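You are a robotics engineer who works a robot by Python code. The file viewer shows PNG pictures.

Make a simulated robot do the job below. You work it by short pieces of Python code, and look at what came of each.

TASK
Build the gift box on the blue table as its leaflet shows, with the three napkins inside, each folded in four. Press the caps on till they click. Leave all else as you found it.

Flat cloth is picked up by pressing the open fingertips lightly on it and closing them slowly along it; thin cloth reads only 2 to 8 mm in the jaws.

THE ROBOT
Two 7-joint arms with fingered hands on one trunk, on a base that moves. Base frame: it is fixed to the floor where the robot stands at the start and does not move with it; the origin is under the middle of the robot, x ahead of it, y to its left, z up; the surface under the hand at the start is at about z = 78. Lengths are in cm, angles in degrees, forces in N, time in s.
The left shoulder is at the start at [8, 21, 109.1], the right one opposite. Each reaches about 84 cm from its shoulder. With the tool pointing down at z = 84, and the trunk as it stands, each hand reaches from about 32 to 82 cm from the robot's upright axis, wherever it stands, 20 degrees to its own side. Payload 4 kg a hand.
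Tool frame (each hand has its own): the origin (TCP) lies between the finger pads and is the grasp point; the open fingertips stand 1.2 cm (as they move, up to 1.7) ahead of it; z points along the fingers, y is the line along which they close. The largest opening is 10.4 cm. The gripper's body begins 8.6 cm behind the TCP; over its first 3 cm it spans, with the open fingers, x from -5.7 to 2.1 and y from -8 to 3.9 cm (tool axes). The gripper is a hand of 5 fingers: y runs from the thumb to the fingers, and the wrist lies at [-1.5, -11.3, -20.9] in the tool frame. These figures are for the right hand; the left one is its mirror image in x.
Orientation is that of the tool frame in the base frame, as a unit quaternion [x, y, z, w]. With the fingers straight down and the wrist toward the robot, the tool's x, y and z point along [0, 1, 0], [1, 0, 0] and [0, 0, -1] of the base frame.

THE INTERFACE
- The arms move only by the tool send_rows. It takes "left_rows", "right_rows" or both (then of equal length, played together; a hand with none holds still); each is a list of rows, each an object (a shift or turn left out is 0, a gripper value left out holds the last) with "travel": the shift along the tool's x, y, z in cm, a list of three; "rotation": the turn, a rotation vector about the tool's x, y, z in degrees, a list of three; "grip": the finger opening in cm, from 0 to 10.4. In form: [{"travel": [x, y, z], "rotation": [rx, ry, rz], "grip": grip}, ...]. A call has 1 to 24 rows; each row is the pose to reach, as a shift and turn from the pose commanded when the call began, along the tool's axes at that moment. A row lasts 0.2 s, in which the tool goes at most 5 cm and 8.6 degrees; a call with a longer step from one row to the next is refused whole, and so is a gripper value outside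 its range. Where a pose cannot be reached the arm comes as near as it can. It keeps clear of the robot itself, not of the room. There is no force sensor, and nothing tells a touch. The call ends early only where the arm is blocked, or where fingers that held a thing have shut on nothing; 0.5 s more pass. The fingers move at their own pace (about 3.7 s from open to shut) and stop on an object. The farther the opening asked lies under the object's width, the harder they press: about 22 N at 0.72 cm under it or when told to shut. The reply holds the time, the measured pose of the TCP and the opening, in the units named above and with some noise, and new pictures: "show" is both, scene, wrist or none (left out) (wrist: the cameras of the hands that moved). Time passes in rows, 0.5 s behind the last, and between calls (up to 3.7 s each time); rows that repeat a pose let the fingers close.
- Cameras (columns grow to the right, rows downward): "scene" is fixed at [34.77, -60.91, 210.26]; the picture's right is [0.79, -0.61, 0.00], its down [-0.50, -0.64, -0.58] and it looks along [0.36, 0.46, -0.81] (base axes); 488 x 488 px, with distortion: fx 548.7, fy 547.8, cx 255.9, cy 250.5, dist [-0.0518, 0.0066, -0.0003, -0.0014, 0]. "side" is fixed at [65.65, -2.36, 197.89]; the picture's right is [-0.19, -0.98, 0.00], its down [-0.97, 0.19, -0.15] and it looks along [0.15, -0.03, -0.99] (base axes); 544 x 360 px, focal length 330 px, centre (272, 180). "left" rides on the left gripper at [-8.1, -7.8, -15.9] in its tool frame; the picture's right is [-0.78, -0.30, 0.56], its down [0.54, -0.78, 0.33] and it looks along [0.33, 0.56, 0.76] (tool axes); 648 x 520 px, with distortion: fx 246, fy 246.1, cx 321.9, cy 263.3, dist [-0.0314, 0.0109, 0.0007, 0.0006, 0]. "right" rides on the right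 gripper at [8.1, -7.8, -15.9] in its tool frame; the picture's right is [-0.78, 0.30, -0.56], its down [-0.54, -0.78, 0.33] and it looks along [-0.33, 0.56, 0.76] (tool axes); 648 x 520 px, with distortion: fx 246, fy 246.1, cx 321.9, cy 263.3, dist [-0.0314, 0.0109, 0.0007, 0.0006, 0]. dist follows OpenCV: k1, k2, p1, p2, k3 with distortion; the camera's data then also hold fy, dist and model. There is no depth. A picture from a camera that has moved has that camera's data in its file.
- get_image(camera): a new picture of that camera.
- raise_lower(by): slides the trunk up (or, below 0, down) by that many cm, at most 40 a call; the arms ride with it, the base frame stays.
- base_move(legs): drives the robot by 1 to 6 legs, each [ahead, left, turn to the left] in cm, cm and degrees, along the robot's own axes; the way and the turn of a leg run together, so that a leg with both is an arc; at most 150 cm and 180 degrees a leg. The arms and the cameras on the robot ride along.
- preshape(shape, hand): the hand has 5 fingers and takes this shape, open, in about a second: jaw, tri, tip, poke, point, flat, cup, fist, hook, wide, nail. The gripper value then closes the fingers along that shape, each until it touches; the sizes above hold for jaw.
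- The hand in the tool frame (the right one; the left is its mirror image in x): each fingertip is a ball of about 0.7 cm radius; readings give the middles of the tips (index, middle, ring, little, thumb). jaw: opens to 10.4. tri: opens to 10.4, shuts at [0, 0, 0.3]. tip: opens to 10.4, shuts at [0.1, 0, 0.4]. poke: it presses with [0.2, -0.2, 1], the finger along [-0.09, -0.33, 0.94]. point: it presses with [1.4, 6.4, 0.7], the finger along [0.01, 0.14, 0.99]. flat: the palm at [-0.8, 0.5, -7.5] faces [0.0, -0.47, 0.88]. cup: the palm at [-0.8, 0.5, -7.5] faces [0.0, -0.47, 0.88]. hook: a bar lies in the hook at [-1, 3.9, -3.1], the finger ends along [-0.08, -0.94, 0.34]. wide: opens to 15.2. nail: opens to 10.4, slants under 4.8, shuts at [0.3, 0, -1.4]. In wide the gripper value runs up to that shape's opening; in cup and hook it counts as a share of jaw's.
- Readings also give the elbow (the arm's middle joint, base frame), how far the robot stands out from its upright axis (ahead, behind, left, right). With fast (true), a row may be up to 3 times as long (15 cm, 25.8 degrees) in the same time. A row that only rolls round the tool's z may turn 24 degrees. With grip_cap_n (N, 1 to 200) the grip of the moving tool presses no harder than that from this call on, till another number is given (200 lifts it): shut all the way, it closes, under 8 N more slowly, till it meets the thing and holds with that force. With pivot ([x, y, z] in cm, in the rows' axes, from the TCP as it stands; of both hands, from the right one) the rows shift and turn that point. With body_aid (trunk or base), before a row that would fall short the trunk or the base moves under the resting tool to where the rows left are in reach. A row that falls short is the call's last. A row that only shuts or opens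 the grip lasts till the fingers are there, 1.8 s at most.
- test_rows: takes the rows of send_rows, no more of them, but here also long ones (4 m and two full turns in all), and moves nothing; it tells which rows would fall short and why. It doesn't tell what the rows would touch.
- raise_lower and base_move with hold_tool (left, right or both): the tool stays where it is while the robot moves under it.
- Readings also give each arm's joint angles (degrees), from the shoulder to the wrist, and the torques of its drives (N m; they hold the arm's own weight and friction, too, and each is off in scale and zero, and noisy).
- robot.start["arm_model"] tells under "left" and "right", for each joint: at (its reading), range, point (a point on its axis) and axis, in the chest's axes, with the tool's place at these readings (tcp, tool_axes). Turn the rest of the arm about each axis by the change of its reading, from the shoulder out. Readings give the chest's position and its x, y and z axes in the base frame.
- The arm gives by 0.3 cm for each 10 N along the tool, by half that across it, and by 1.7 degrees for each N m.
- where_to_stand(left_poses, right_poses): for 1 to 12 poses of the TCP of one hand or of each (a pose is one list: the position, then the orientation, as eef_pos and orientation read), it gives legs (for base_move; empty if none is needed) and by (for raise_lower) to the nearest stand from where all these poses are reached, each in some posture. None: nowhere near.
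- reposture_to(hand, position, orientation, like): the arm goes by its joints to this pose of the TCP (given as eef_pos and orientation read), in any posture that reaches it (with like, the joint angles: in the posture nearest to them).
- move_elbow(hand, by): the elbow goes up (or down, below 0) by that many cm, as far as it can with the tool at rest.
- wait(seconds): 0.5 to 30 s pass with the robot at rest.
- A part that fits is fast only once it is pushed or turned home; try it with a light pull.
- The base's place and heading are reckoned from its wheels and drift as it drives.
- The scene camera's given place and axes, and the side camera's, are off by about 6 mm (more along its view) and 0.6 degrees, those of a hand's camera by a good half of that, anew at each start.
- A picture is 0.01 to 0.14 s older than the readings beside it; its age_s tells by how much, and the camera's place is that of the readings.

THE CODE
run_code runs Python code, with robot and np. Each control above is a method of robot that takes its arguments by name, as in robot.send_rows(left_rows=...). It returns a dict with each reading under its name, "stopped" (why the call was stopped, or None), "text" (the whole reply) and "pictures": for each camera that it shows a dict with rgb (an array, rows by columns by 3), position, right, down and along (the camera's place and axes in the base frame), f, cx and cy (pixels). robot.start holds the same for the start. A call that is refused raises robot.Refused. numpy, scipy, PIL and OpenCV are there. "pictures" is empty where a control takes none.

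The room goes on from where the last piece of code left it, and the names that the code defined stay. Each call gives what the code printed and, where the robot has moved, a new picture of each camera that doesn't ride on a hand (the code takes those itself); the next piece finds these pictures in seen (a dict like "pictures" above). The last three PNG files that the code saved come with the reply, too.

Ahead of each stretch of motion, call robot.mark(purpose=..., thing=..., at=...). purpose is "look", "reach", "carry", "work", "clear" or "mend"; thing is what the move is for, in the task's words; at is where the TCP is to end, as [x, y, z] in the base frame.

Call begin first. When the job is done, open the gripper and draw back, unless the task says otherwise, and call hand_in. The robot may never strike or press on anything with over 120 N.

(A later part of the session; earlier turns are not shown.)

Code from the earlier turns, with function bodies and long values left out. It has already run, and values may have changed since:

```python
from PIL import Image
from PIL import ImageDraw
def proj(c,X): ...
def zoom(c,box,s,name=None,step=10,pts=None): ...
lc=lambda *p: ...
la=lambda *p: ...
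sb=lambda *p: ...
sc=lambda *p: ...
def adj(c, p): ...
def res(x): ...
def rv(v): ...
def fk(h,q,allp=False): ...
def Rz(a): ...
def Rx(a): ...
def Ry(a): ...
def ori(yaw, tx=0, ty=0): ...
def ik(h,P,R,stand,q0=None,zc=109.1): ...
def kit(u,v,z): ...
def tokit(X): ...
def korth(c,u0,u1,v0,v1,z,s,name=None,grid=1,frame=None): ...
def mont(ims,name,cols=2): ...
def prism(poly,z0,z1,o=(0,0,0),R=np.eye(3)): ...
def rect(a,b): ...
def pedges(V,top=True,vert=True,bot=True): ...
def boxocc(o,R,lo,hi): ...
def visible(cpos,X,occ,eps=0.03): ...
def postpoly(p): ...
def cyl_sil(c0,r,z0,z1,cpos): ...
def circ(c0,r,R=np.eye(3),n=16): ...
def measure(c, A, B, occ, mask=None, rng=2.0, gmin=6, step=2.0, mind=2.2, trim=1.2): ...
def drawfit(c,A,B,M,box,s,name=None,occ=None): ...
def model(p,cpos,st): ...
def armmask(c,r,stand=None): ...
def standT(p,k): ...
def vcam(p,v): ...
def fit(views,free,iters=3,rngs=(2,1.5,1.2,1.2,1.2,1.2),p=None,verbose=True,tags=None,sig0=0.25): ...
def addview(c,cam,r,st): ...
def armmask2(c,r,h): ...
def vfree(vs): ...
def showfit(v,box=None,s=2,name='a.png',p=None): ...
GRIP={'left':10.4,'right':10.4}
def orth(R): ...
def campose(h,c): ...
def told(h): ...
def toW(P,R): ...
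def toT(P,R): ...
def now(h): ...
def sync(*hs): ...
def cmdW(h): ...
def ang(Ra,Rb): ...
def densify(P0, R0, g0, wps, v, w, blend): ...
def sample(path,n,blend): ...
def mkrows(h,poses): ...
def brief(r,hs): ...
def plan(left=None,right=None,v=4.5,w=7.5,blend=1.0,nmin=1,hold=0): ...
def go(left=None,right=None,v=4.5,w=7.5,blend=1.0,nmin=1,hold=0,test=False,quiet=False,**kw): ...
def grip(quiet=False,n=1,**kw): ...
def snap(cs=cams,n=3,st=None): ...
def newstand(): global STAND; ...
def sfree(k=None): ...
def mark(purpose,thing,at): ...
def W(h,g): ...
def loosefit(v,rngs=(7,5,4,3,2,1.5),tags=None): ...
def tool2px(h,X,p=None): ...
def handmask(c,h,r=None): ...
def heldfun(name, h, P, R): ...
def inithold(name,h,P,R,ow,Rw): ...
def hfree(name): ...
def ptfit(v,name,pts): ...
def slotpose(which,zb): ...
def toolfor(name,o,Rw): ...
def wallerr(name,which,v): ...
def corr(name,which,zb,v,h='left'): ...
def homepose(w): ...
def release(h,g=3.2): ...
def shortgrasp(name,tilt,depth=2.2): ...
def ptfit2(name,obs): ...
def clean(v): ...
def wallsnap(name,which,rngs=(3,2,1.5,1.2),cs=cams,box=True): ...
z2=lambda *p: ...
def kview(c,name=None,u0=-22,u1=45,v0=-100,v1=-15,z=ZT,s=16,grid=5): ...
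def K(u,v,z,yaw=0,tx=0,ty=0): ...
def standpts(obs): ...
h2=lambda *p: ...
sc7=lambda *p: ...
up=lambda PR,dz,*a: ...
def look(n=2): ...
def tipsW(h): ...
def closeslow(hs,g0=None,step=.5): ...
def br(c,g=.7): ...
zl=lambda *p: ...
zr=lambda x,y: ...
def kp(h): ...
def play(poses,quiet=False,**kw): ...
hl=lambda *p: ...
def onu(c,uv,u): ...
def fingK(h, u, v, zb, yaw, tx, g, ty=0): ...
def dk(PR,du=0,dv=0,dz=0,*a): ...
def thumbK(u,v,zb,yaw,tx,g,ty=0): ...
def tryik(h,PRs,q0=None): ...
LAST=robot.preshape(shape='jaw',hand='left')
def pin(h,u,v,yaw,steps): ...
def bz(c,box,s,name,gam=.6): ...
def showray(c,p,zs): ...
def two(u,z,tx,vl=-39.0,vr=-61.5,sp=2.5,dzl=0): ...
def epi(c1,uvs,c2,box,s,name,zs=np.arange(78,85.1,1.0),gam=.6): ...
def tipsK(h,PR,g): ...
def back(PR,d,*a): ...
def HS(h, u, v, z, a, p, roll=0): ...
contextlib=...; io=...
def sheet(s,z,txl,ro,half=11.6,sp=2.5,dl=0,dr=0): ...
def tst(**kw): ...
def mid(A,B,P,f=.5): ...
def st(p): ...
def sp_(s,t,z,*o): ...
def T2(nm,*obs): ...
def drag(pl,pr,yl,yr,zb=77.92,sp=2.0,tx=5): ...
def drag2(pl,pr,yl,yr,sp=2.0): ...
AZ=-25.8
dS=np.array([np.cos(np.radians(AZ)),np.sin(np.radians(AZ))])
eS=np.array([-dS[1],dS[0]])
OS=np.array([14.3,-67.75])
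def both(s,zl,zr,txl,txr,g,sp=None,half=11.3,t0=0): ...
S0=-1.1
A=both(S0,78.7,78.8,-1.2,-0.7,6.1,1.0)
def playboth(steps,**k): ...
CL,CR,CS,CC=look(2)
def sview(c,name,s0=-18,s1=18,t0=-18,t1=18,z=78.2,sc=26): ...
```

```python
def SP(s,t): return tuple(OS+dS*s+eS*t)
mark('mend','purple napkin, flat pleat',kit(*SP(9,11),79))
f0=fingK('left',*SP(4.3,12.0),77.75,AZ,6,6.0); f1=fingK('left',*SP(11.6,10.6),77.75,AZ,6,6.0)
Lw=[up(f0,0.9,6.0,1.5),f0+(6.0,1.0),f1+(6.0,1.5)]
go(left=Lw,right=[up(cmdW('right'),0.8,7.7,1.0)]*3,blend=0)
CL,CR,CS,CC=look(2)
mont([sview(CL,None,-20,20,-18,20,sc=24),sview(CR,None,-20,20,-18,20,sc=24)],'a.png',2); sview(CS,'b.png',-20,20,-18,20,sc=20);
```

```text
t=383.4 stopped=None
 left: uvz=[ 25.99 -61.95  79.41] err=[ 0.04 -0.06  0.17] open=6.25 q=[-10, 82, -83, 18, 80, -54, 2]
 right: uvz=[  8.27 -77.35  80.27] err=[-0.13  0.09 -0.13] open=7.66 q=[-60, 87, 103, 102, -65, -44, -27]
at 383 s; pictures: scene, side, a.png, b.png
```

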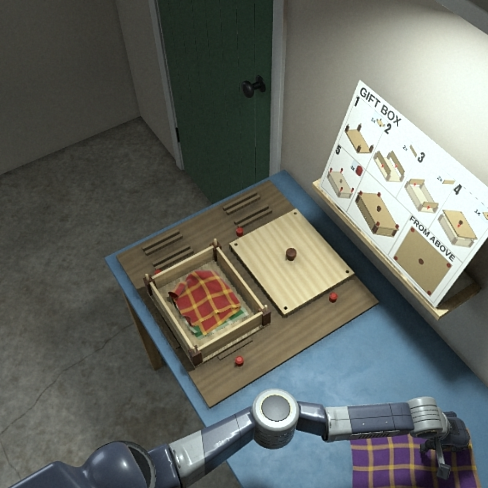

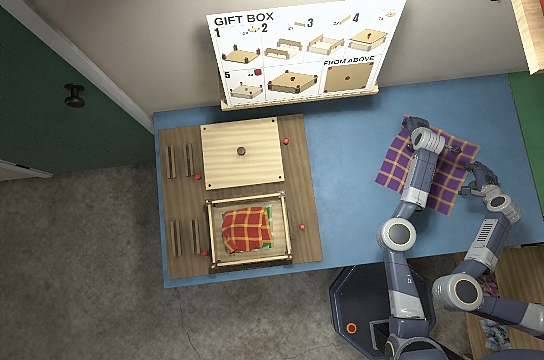

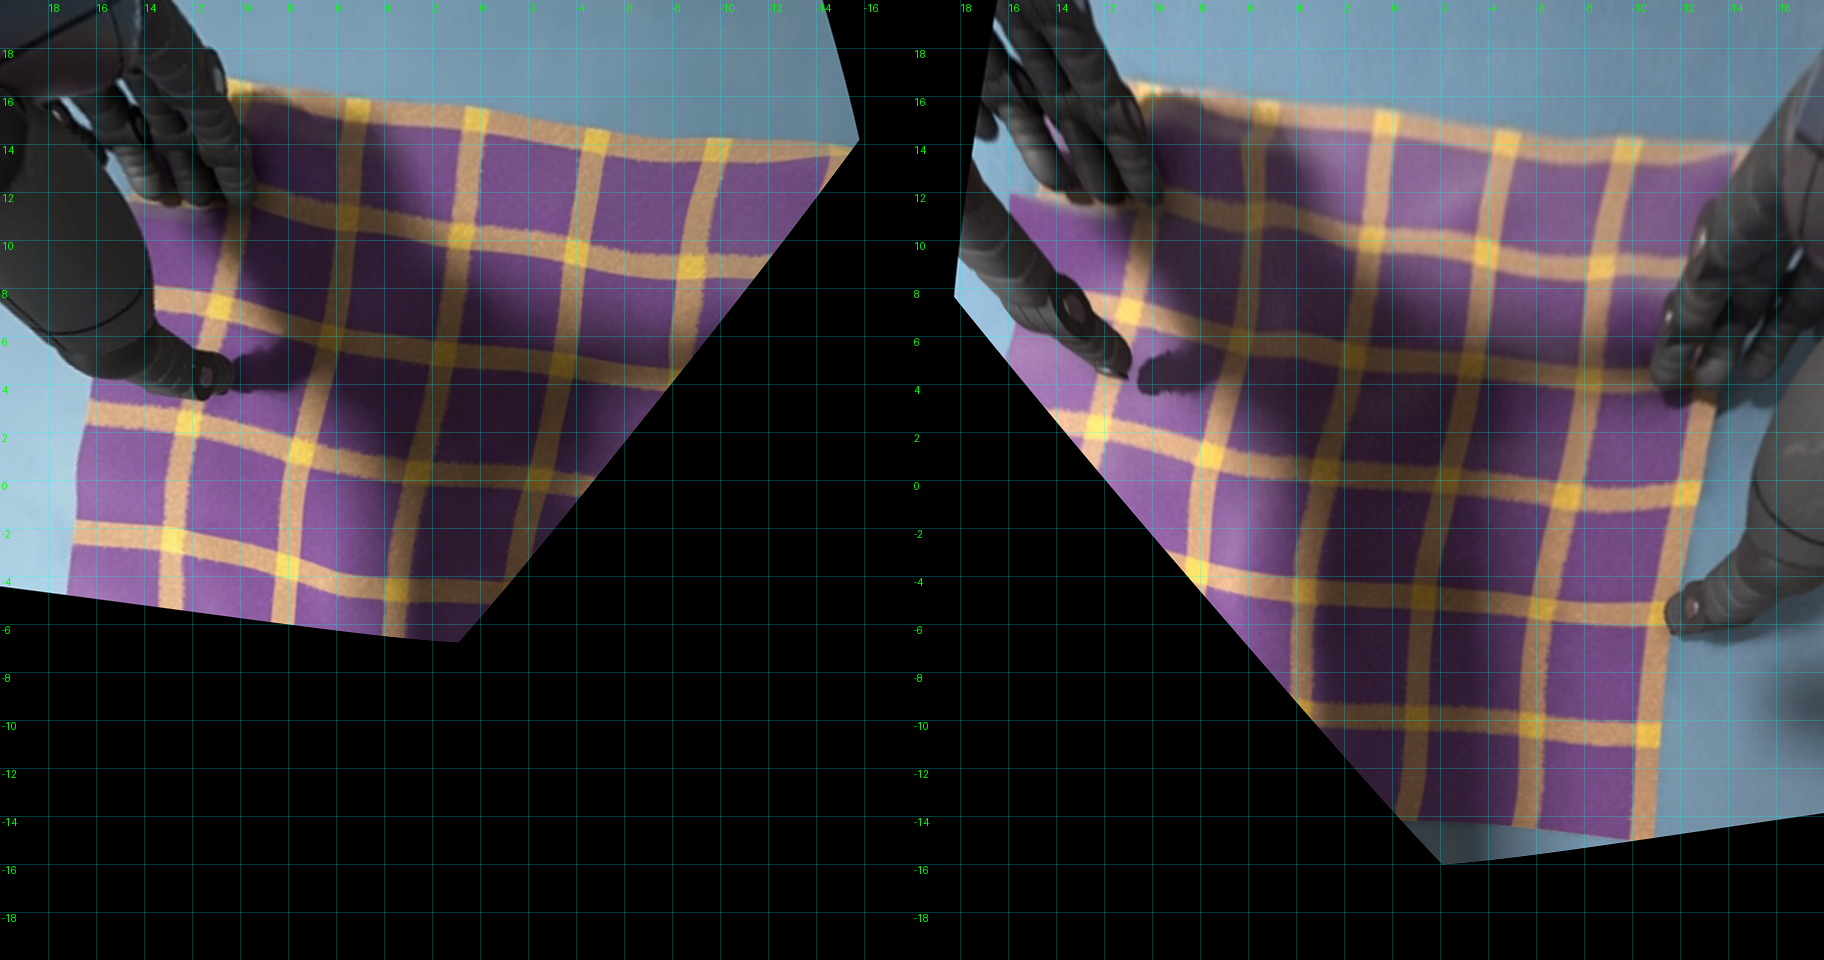

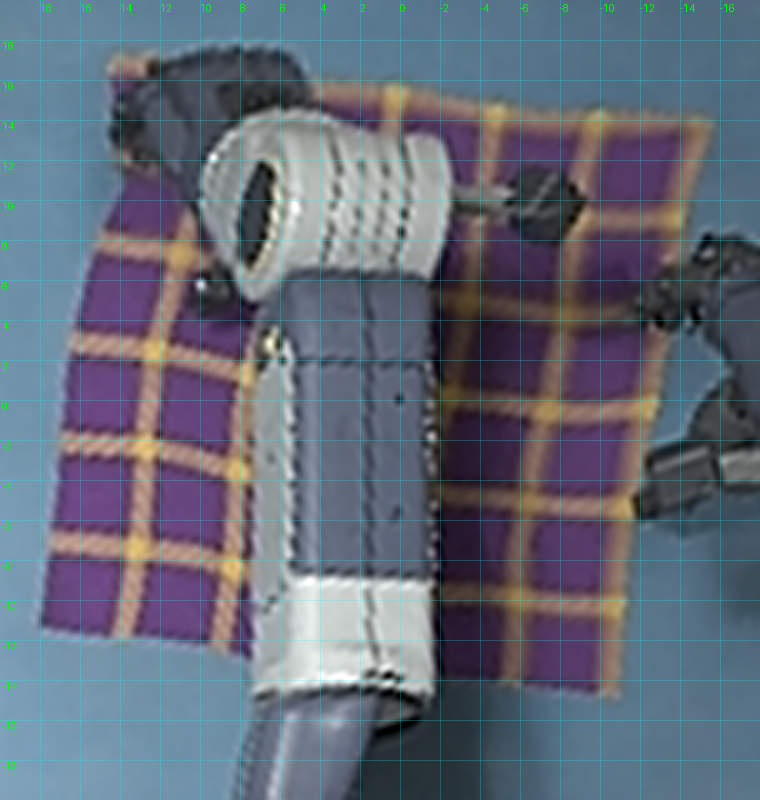

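```python
pl=np.array(SP(1.7,12.6)); pr=np.array(SP(-1.3,-9.1)); OS=(pl+pr)/2; eS=(pl-pr)/np.linalg.norm(pl-pr); dS=np.array([eS[1],-eS[0]]); AZ=np.degrees(np.arctan2(dS[1],dS[0])); HALF=np.linalg.norm(pl-pr)/2+0.2
print(OS,AZ,HALF)
def both(s,zl,zr,txl,txr,g,sp=None,half=None,t0=0,gr=None):
    half=half or HALF
    a=OS+dS*s+eS*(t0+half); b=OS+dS*s+eS*(t0-half)
    ex=lambda g:((g,) if sp is None else (g,sp))
    return K(a[0],a[1],zl,AZ,txl,-1)+ex(g),K(b[0],b[1],zr,AZ,txr,2)+ex(g if gr is None else gr)
A=both(0.1,78.77,78.86,-1.0,-1.2,7.7,0.8)
Lw=[up(cmdW('left'),1.5,6.5,1.5),up(A[0],1.5,7.7,2.5),A[0]]; Rw=[up(cmdW('right'),0.2,7.7,1.5),up(A[1],1.5,7.7,2.5),A[1]]
s=io.StringIO()
with contextlib.redirect_stdout(s): go(left=Lw,right=Rw,test=True)
print(s.getvalue()[:100])
def rep():
    for h in ('left','right'): print(h,np.array(LAST[h+'_fingertips'])[[0,1,4]].tolist(),np.round([tokit(t)[2] for t in tipsW(h)],2)[[0,1,4]])
if 'every row' in s.getvalue():
    mark('reach','purple napkin, middle line',A[0][0])
    go(left=Lw,right=Rw); rep()
    CL,CR,CS,CC=look(2)
    mont([sview(CL,None),sview(CR,None)],'a.png',2)
```

```text
[ 15.24 -66.26] -33.67118193683103 11.153195880655106
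6 rows; every row is in reach
left fingertips at the last pose, as now bent (base frame): [[88.3, -5
t=385.0 stopped=None
 left: uvz=[ 21.45 -57.02  79.  ] err=[-0.05  0.02  0.23] open=7.62 q=[15, 79, -88, 55, 76, -47, 8]
 right: uvz=[  9.12 -75.52  79.12] err=[-0.02  0.08  0.26] open=7.66 q=[-62, 86, 104, 97, -79, -38, -5]
left [[-0.63, 4.47, 0.45], [1.07, 4.43, 0.38], [-0.01, -4.59, 0.32]] [78.63 78.67 78.61]
right [[0.57, 4.42, 0.42], [-1.07, 4.53, 0.37], [0.04, -4.73, 0.28]] [78.8  78.79 78.77]
at 385 s; pictures: scene, side, a.png
```

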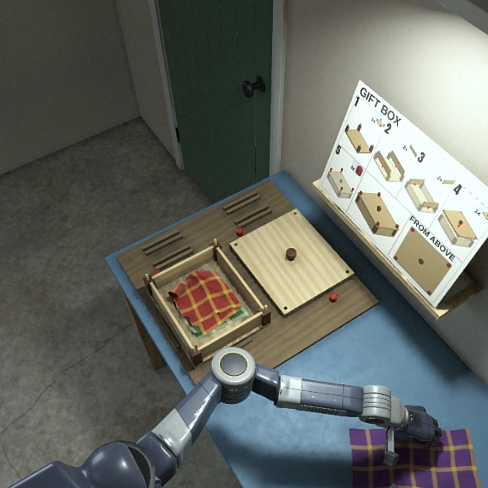

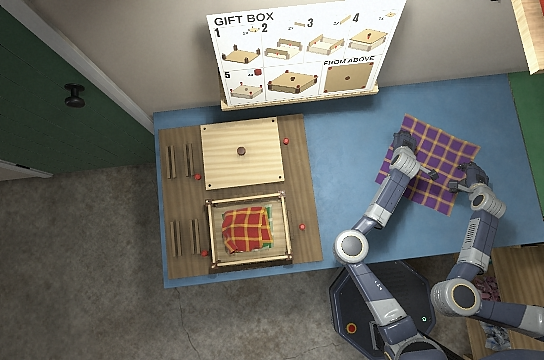

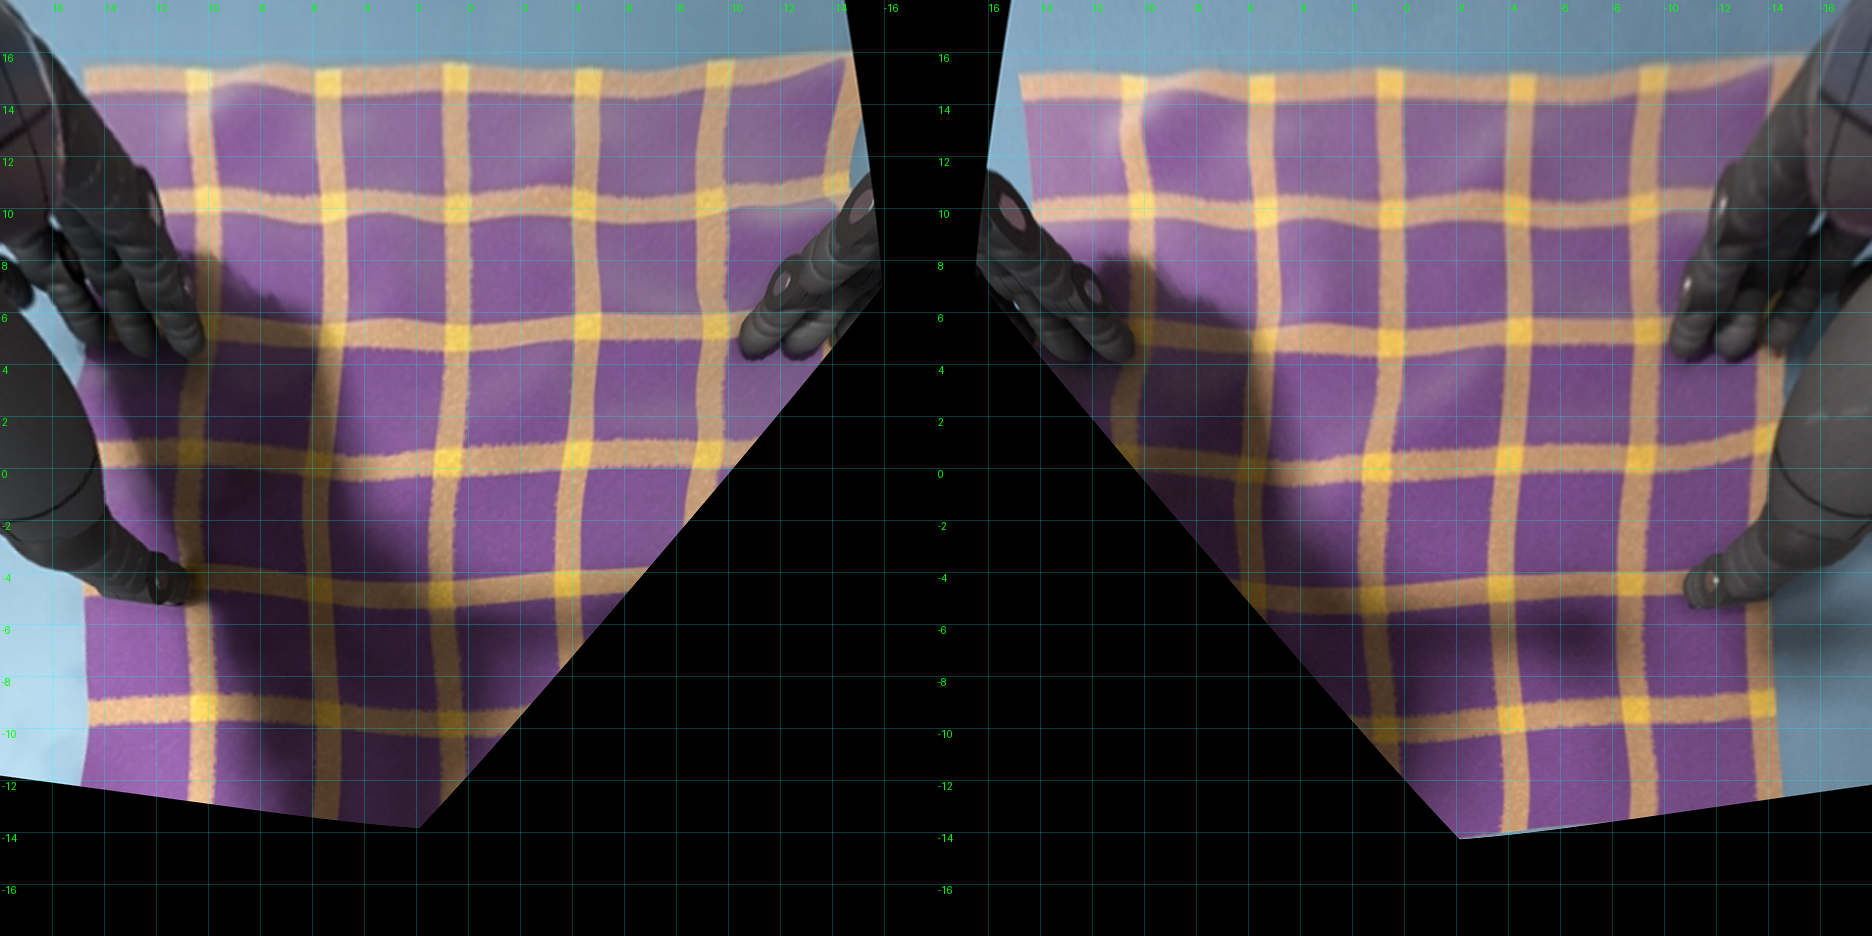

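```python
def playboth(steps,kw={},**k):
    rows=[both(*s_,**k) for s_ in steps]
    return play({'left':[toT(*r[0][:2])+(r[0][2],) for r in rows],'right':[toT(*r[1][:2])+(r[1][2],) for r in rows]},**kw)
mark('work','purple napkin, first fold',A[0][0])
playboth([(0.1,78.77,78.86,-1.0,-1.2,g) for g in (7.35,7.0,6.65,6.3,5.95,5.6)],kw=dict(grip_cap_n=6)); rep()
CL,CR,CS,CC=look(2)
mont([zoom(CL,(230,130,560,460),2.8),zoom(CR,(90,130,420,460),2.8)],'a.png',2)
mont([sview(CL,None),sview(CR,None)],'b.png',2)
```

```text
t=387.1 stopped=None
 left: uvz=[ 21.39 -56.92  79.03] err=[-0.12  0.11  0.26] open=5.0 q=[15, 79, -88, 54, 76, -47, 8]
 right: uvz=[  9.1  -75.46  79.17] err=[-0.04  0.14  0.31] open=5.51 q=[-62, 86, 104, 96, -79, -38, -5]
left [[-0.68, 3.11, 0.45], [1.1, 3.45, 0.29], [-0.01, -3.16, 0.3]] [78.62 78.75 78.69]
right [[0.56, 3.43, 0.4], [-1.06, 3.49, 0.39], [-0.03, -3.65, 0.3]] [78.84 78.78 78.82]
at 387 s; pictures: scene, side, a.png, b.png
```

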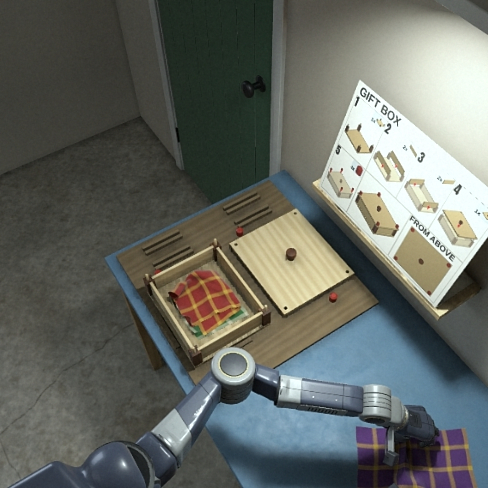

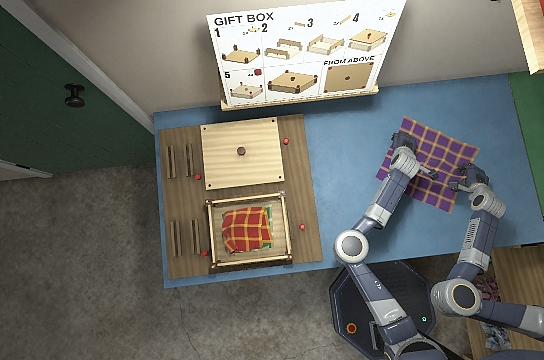

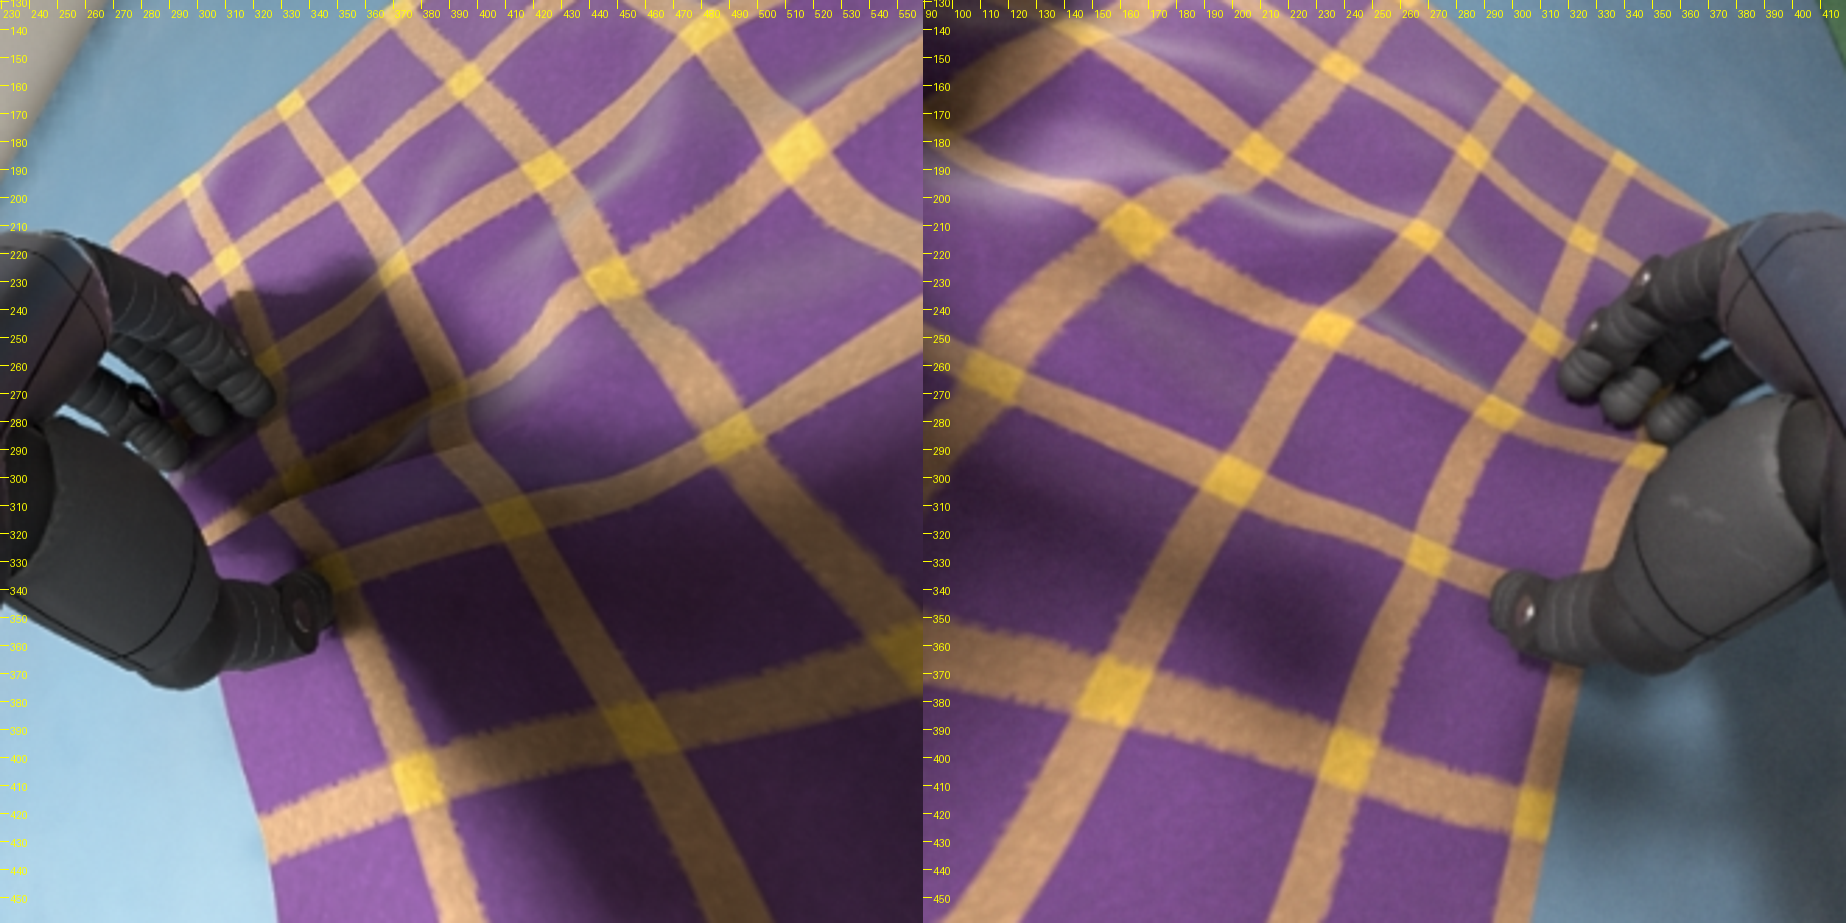

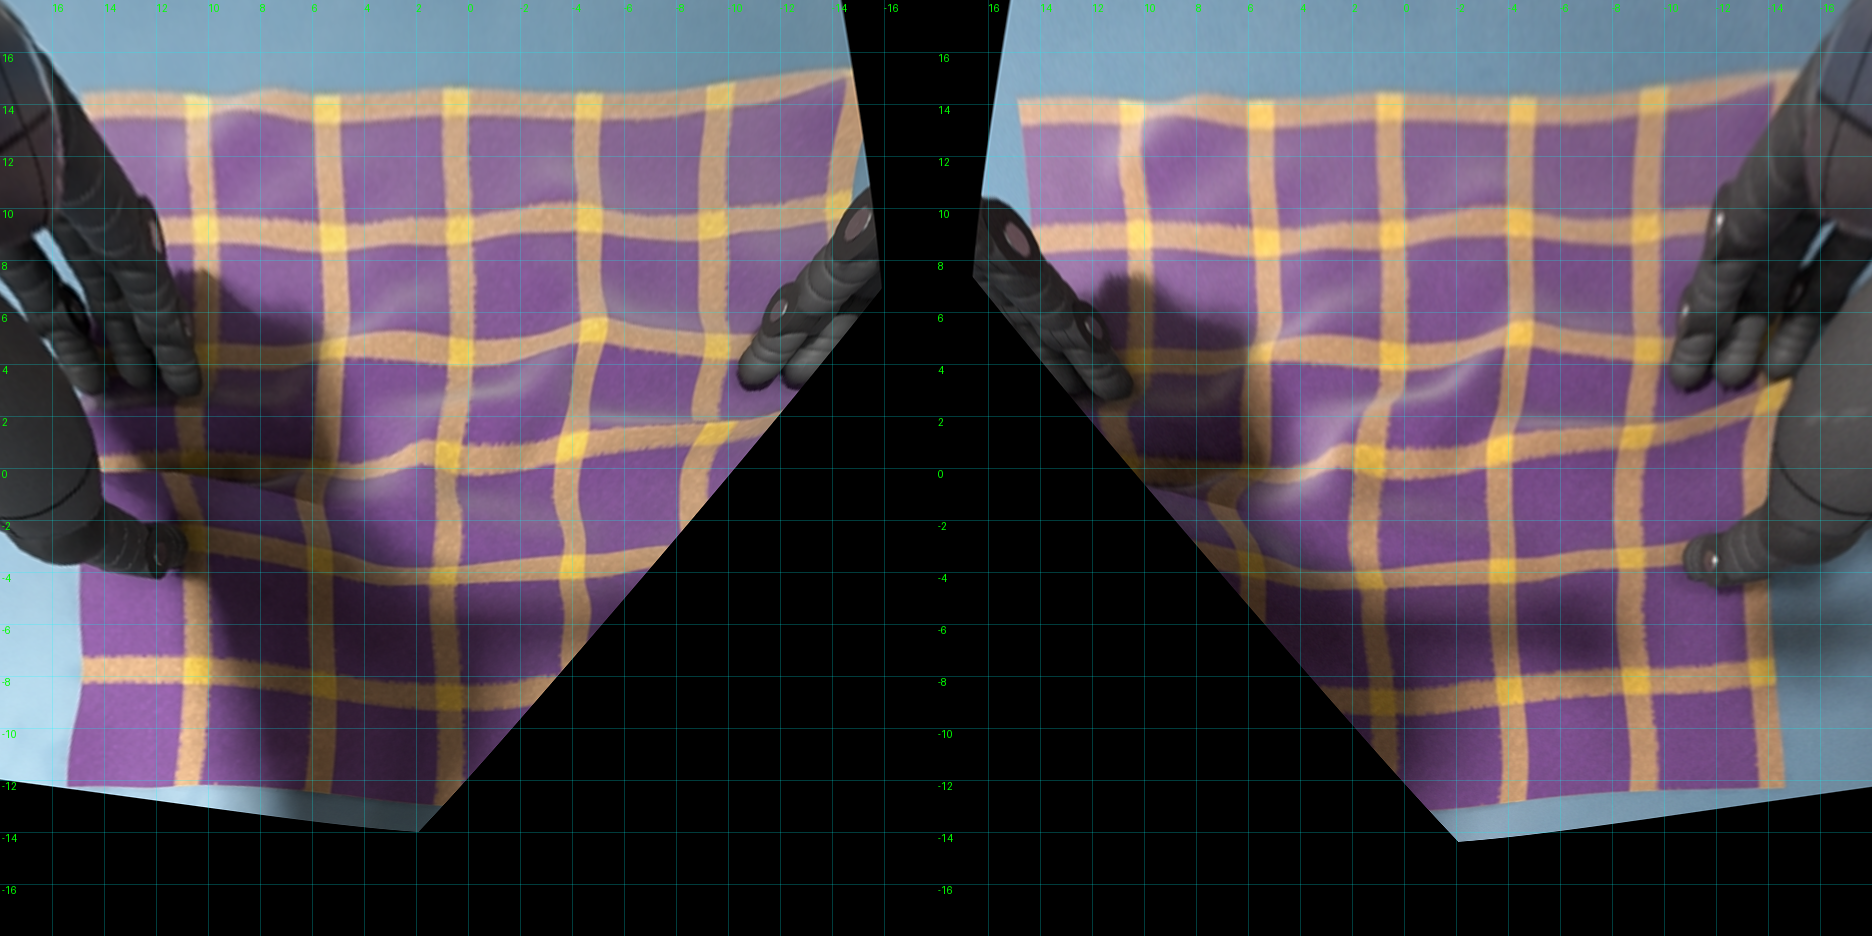

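```python
Rp=lambda z,tx,ds=0:both(0.1+ds,0,z,0,tx,0)[1][:2]
r=play({'right':[toT(*Rp(78.86,-1.2,.15))+(g,) for g in (5.1,4.7,4.3,3.9,3.5,3.1,2.7)]},grip_cap_n=6); rep()
CL,CR,CS,CC=look(2)
mont([zoom(CL,(330,0,648,330),2.8),zoom(CR,(90,130,420,460),2.8)],'a.png',2)
mont([sview(CL,None),sview(CR,None)],'b.png',2)
```

```text
t=389.0 stopped=None
 right: uvz=[  9.23 -75.61  79.03] err=[-0.04  0.07  0.17] open=2.77 q=[-62, 86, 104, 96, -79, -38, -5]
left [[-0.68, 3.11, 0.45], [1.1, 3.45, 0.29], [-0.01, -3.16, 0.3]] [78.61 78.74 78.68]
right [[0.64, 1.84, 0.29], [-1.16, 2.12, 0.31], [0.07, -1.51, 0.2]] [78.8  78.71 78.79]
at 389 s; pictures: scene, side, a.png, b.png
```

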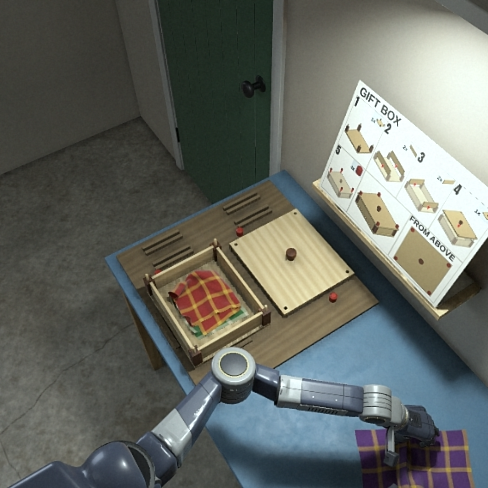

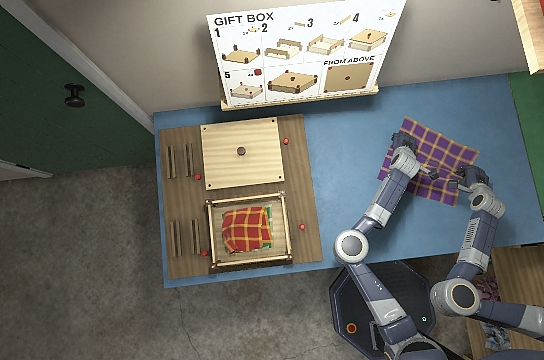

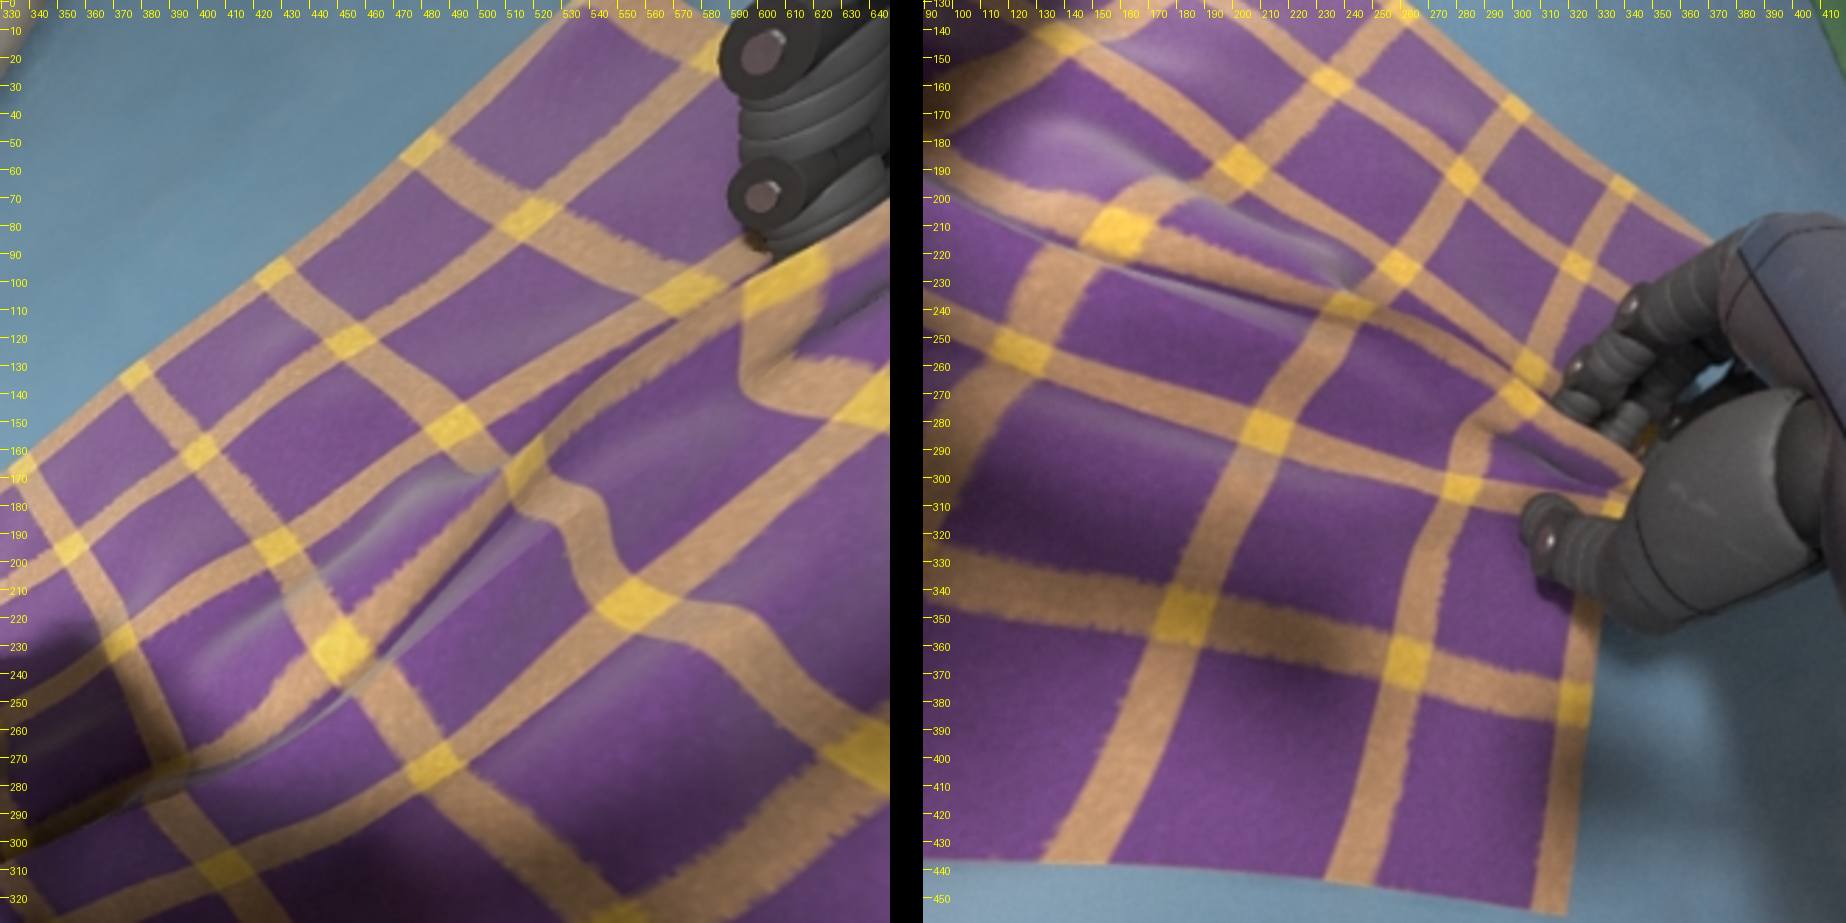

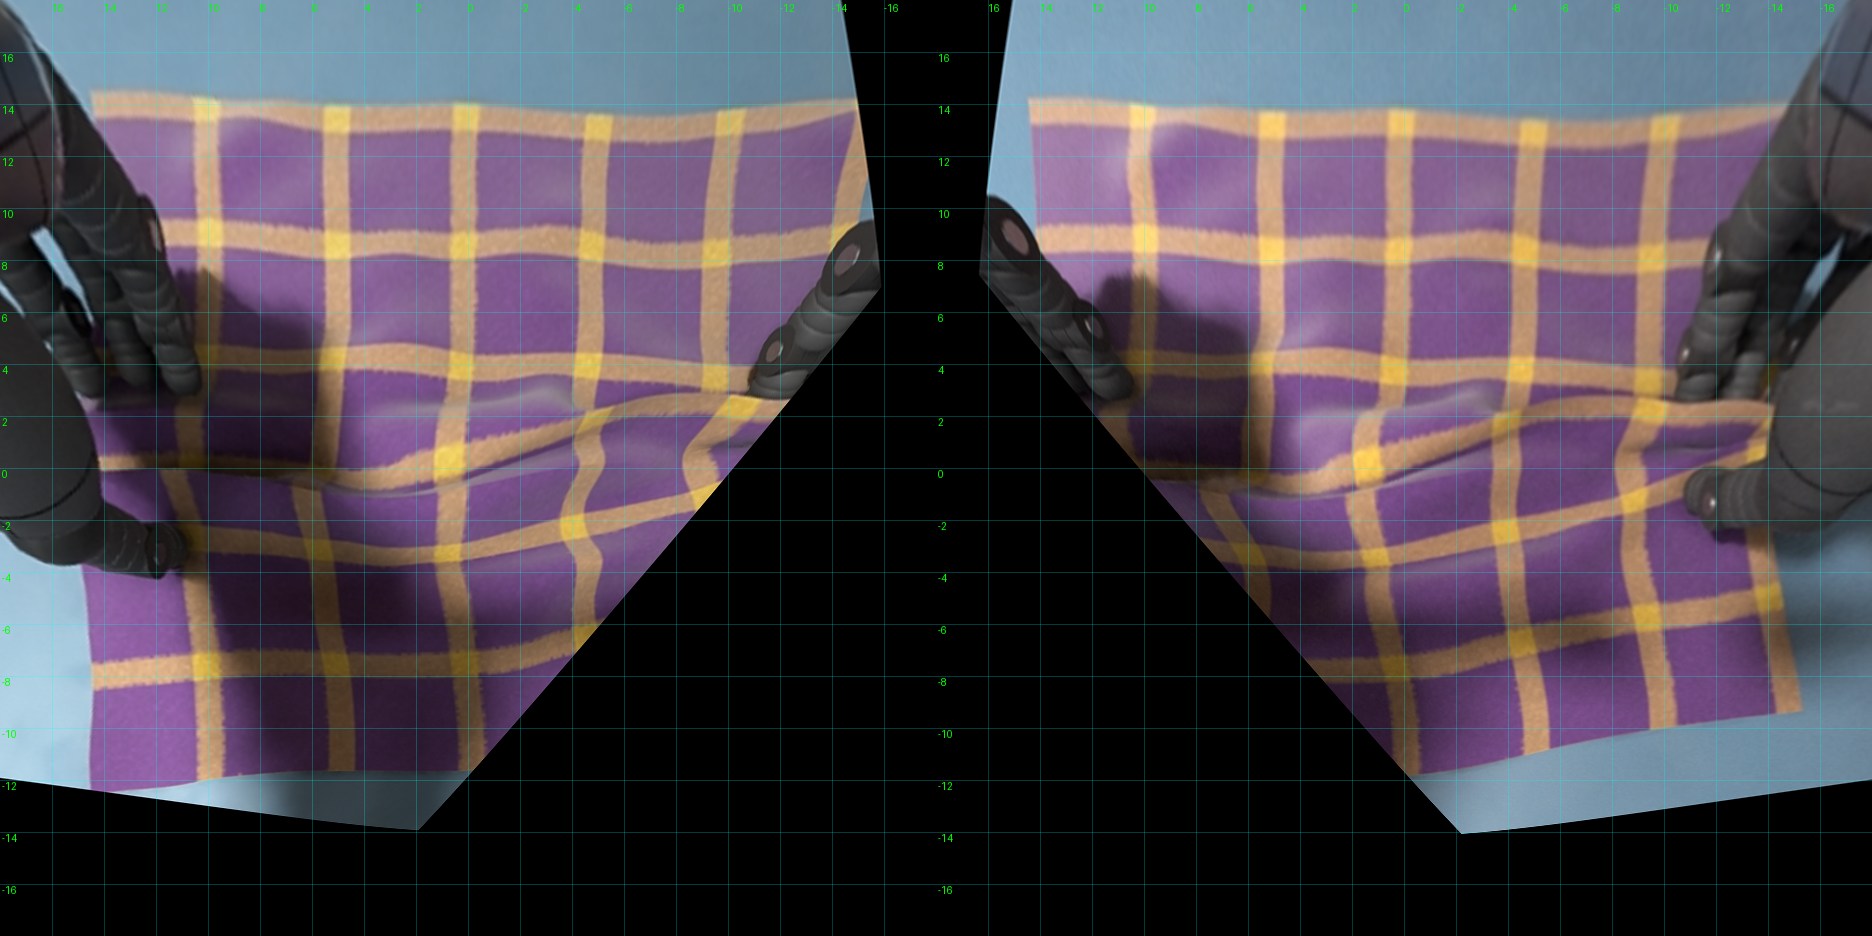

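```python
r=play({'right':[toT(*Rp(z,-1.5,ds))+(g,) for z,ds,g in [(79.5,.3,2.7),(79.7,.4,2.1),(79.7,.4,1.4),(79.7,.4,.7),(79.7,.4,0),(79.7,.4,0)]]},grip_cap_n=25)
go(right=[Rp(84,-1.5,0.1)+(0,1.2)]); rep()
CL,CR,CS,CC=look(2)
mont([zoom(CL,(230,100,590,420),2.6),zoom(CR,(30,130,390,450),2.6)],'a.png',2)
```

```text
t=392.0 stopped=None
 right: uvz=[  9.39 -75.82  79.56] err=[-0.09  0.01 -0.14] open=0.44 q=[-62, 86, 104, 97, -80, -38, -4]
t=393.3 stopped=None
 right: uvz=[  9.17 -75.59  83.79] err=[-0.05  0.07 -0.21] open=0.44 q=[-63, 91, 99, 99, -85, -42, -3]
left [[-0.68, 3.11, 0.45], [1.1, 3.45, 0.29], [-0.01, -3.16, 0.3]] [78.61 78.74 78.68]
right [[0.52, 1.0, 0.43], [-0.94, 0.74, 0.28], [-0.02, -0.08, 0.01]] [83.41 83.49 83.77]
at 393 s; pictures: scene, side, a.png
```

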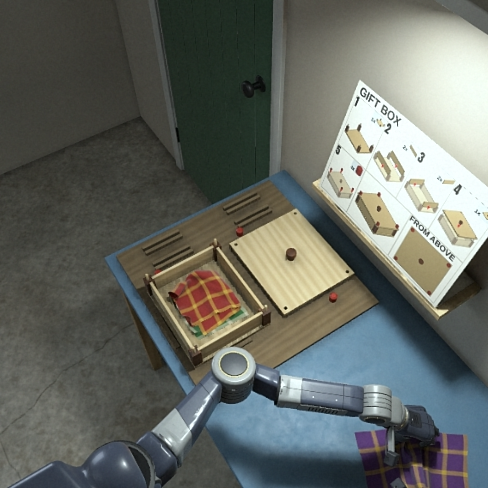

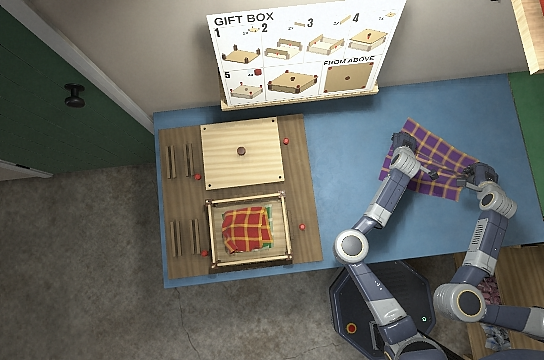

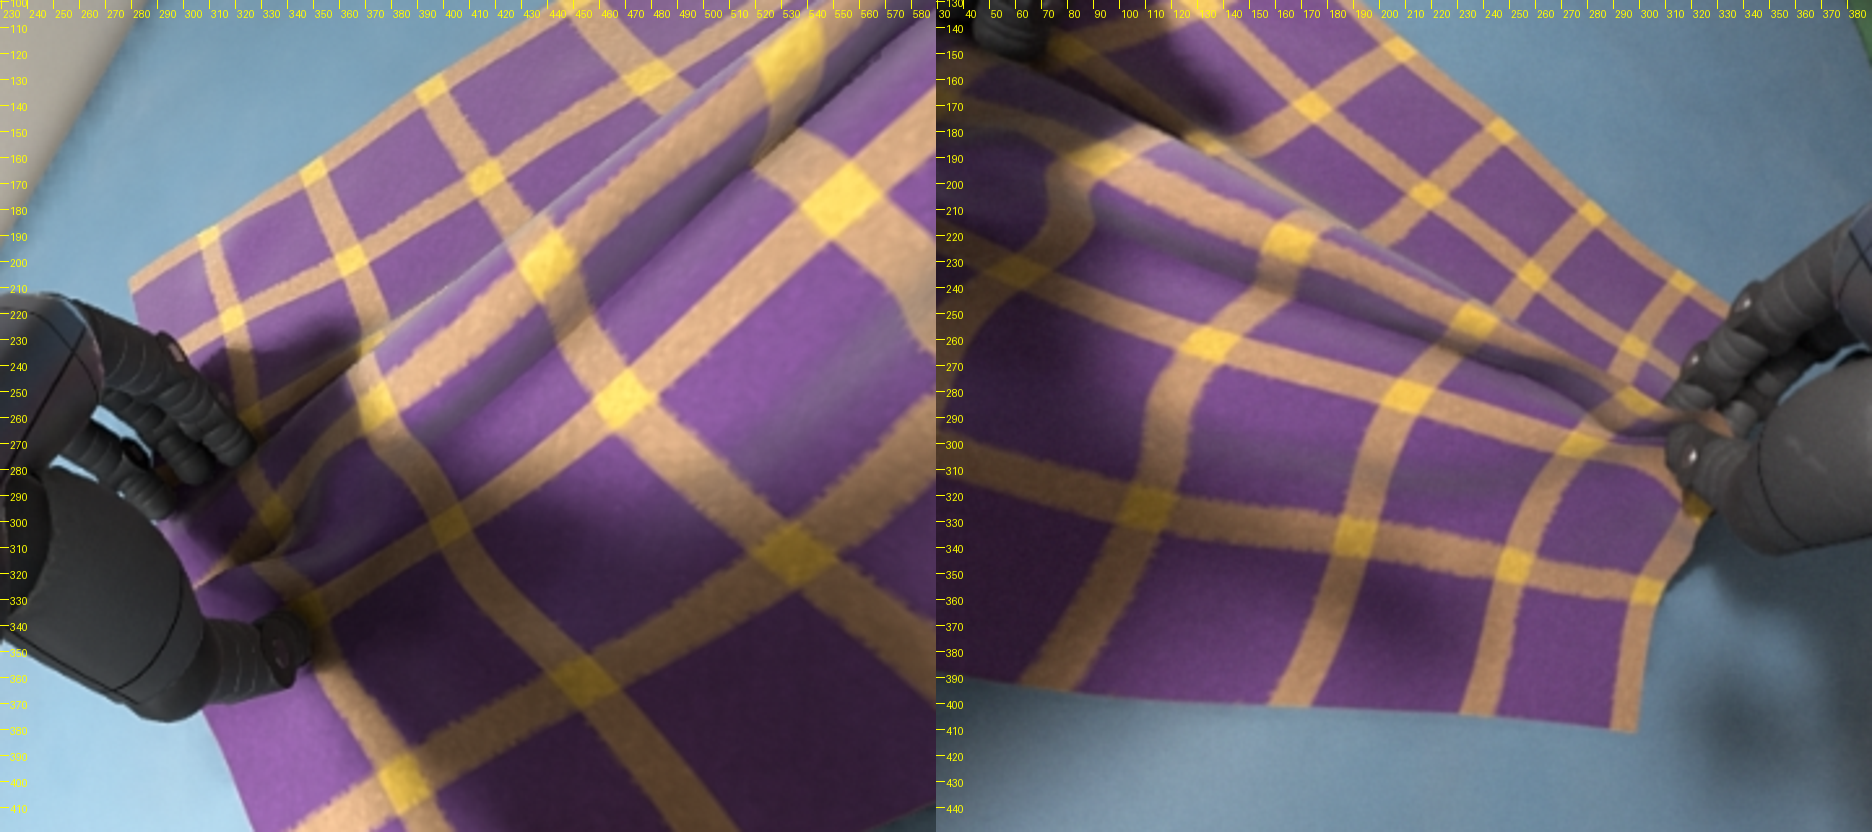

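```python
P_=both(0.1,0,88.5,0,-1.5,0,half=HALF-1.3)[1][:2]
go(right=[P_+(0,1.2)])
CL,CR,CS,CC=look(2)
mont([zoom(CL,(260,180,480,400),4.2),zoom(CR,(30,130,390,450),2.6)],'a.png',2)
```

```text
t=394.5 stopped=None
 right: uvz=[  9.73 -74.48  88.32] err=[-0.13  0.04 -0.18] open=0.44 q=[-64, 96, 94, 97, -94, -47, 1]
at 395 s; pictures: scene, side, a.png
```

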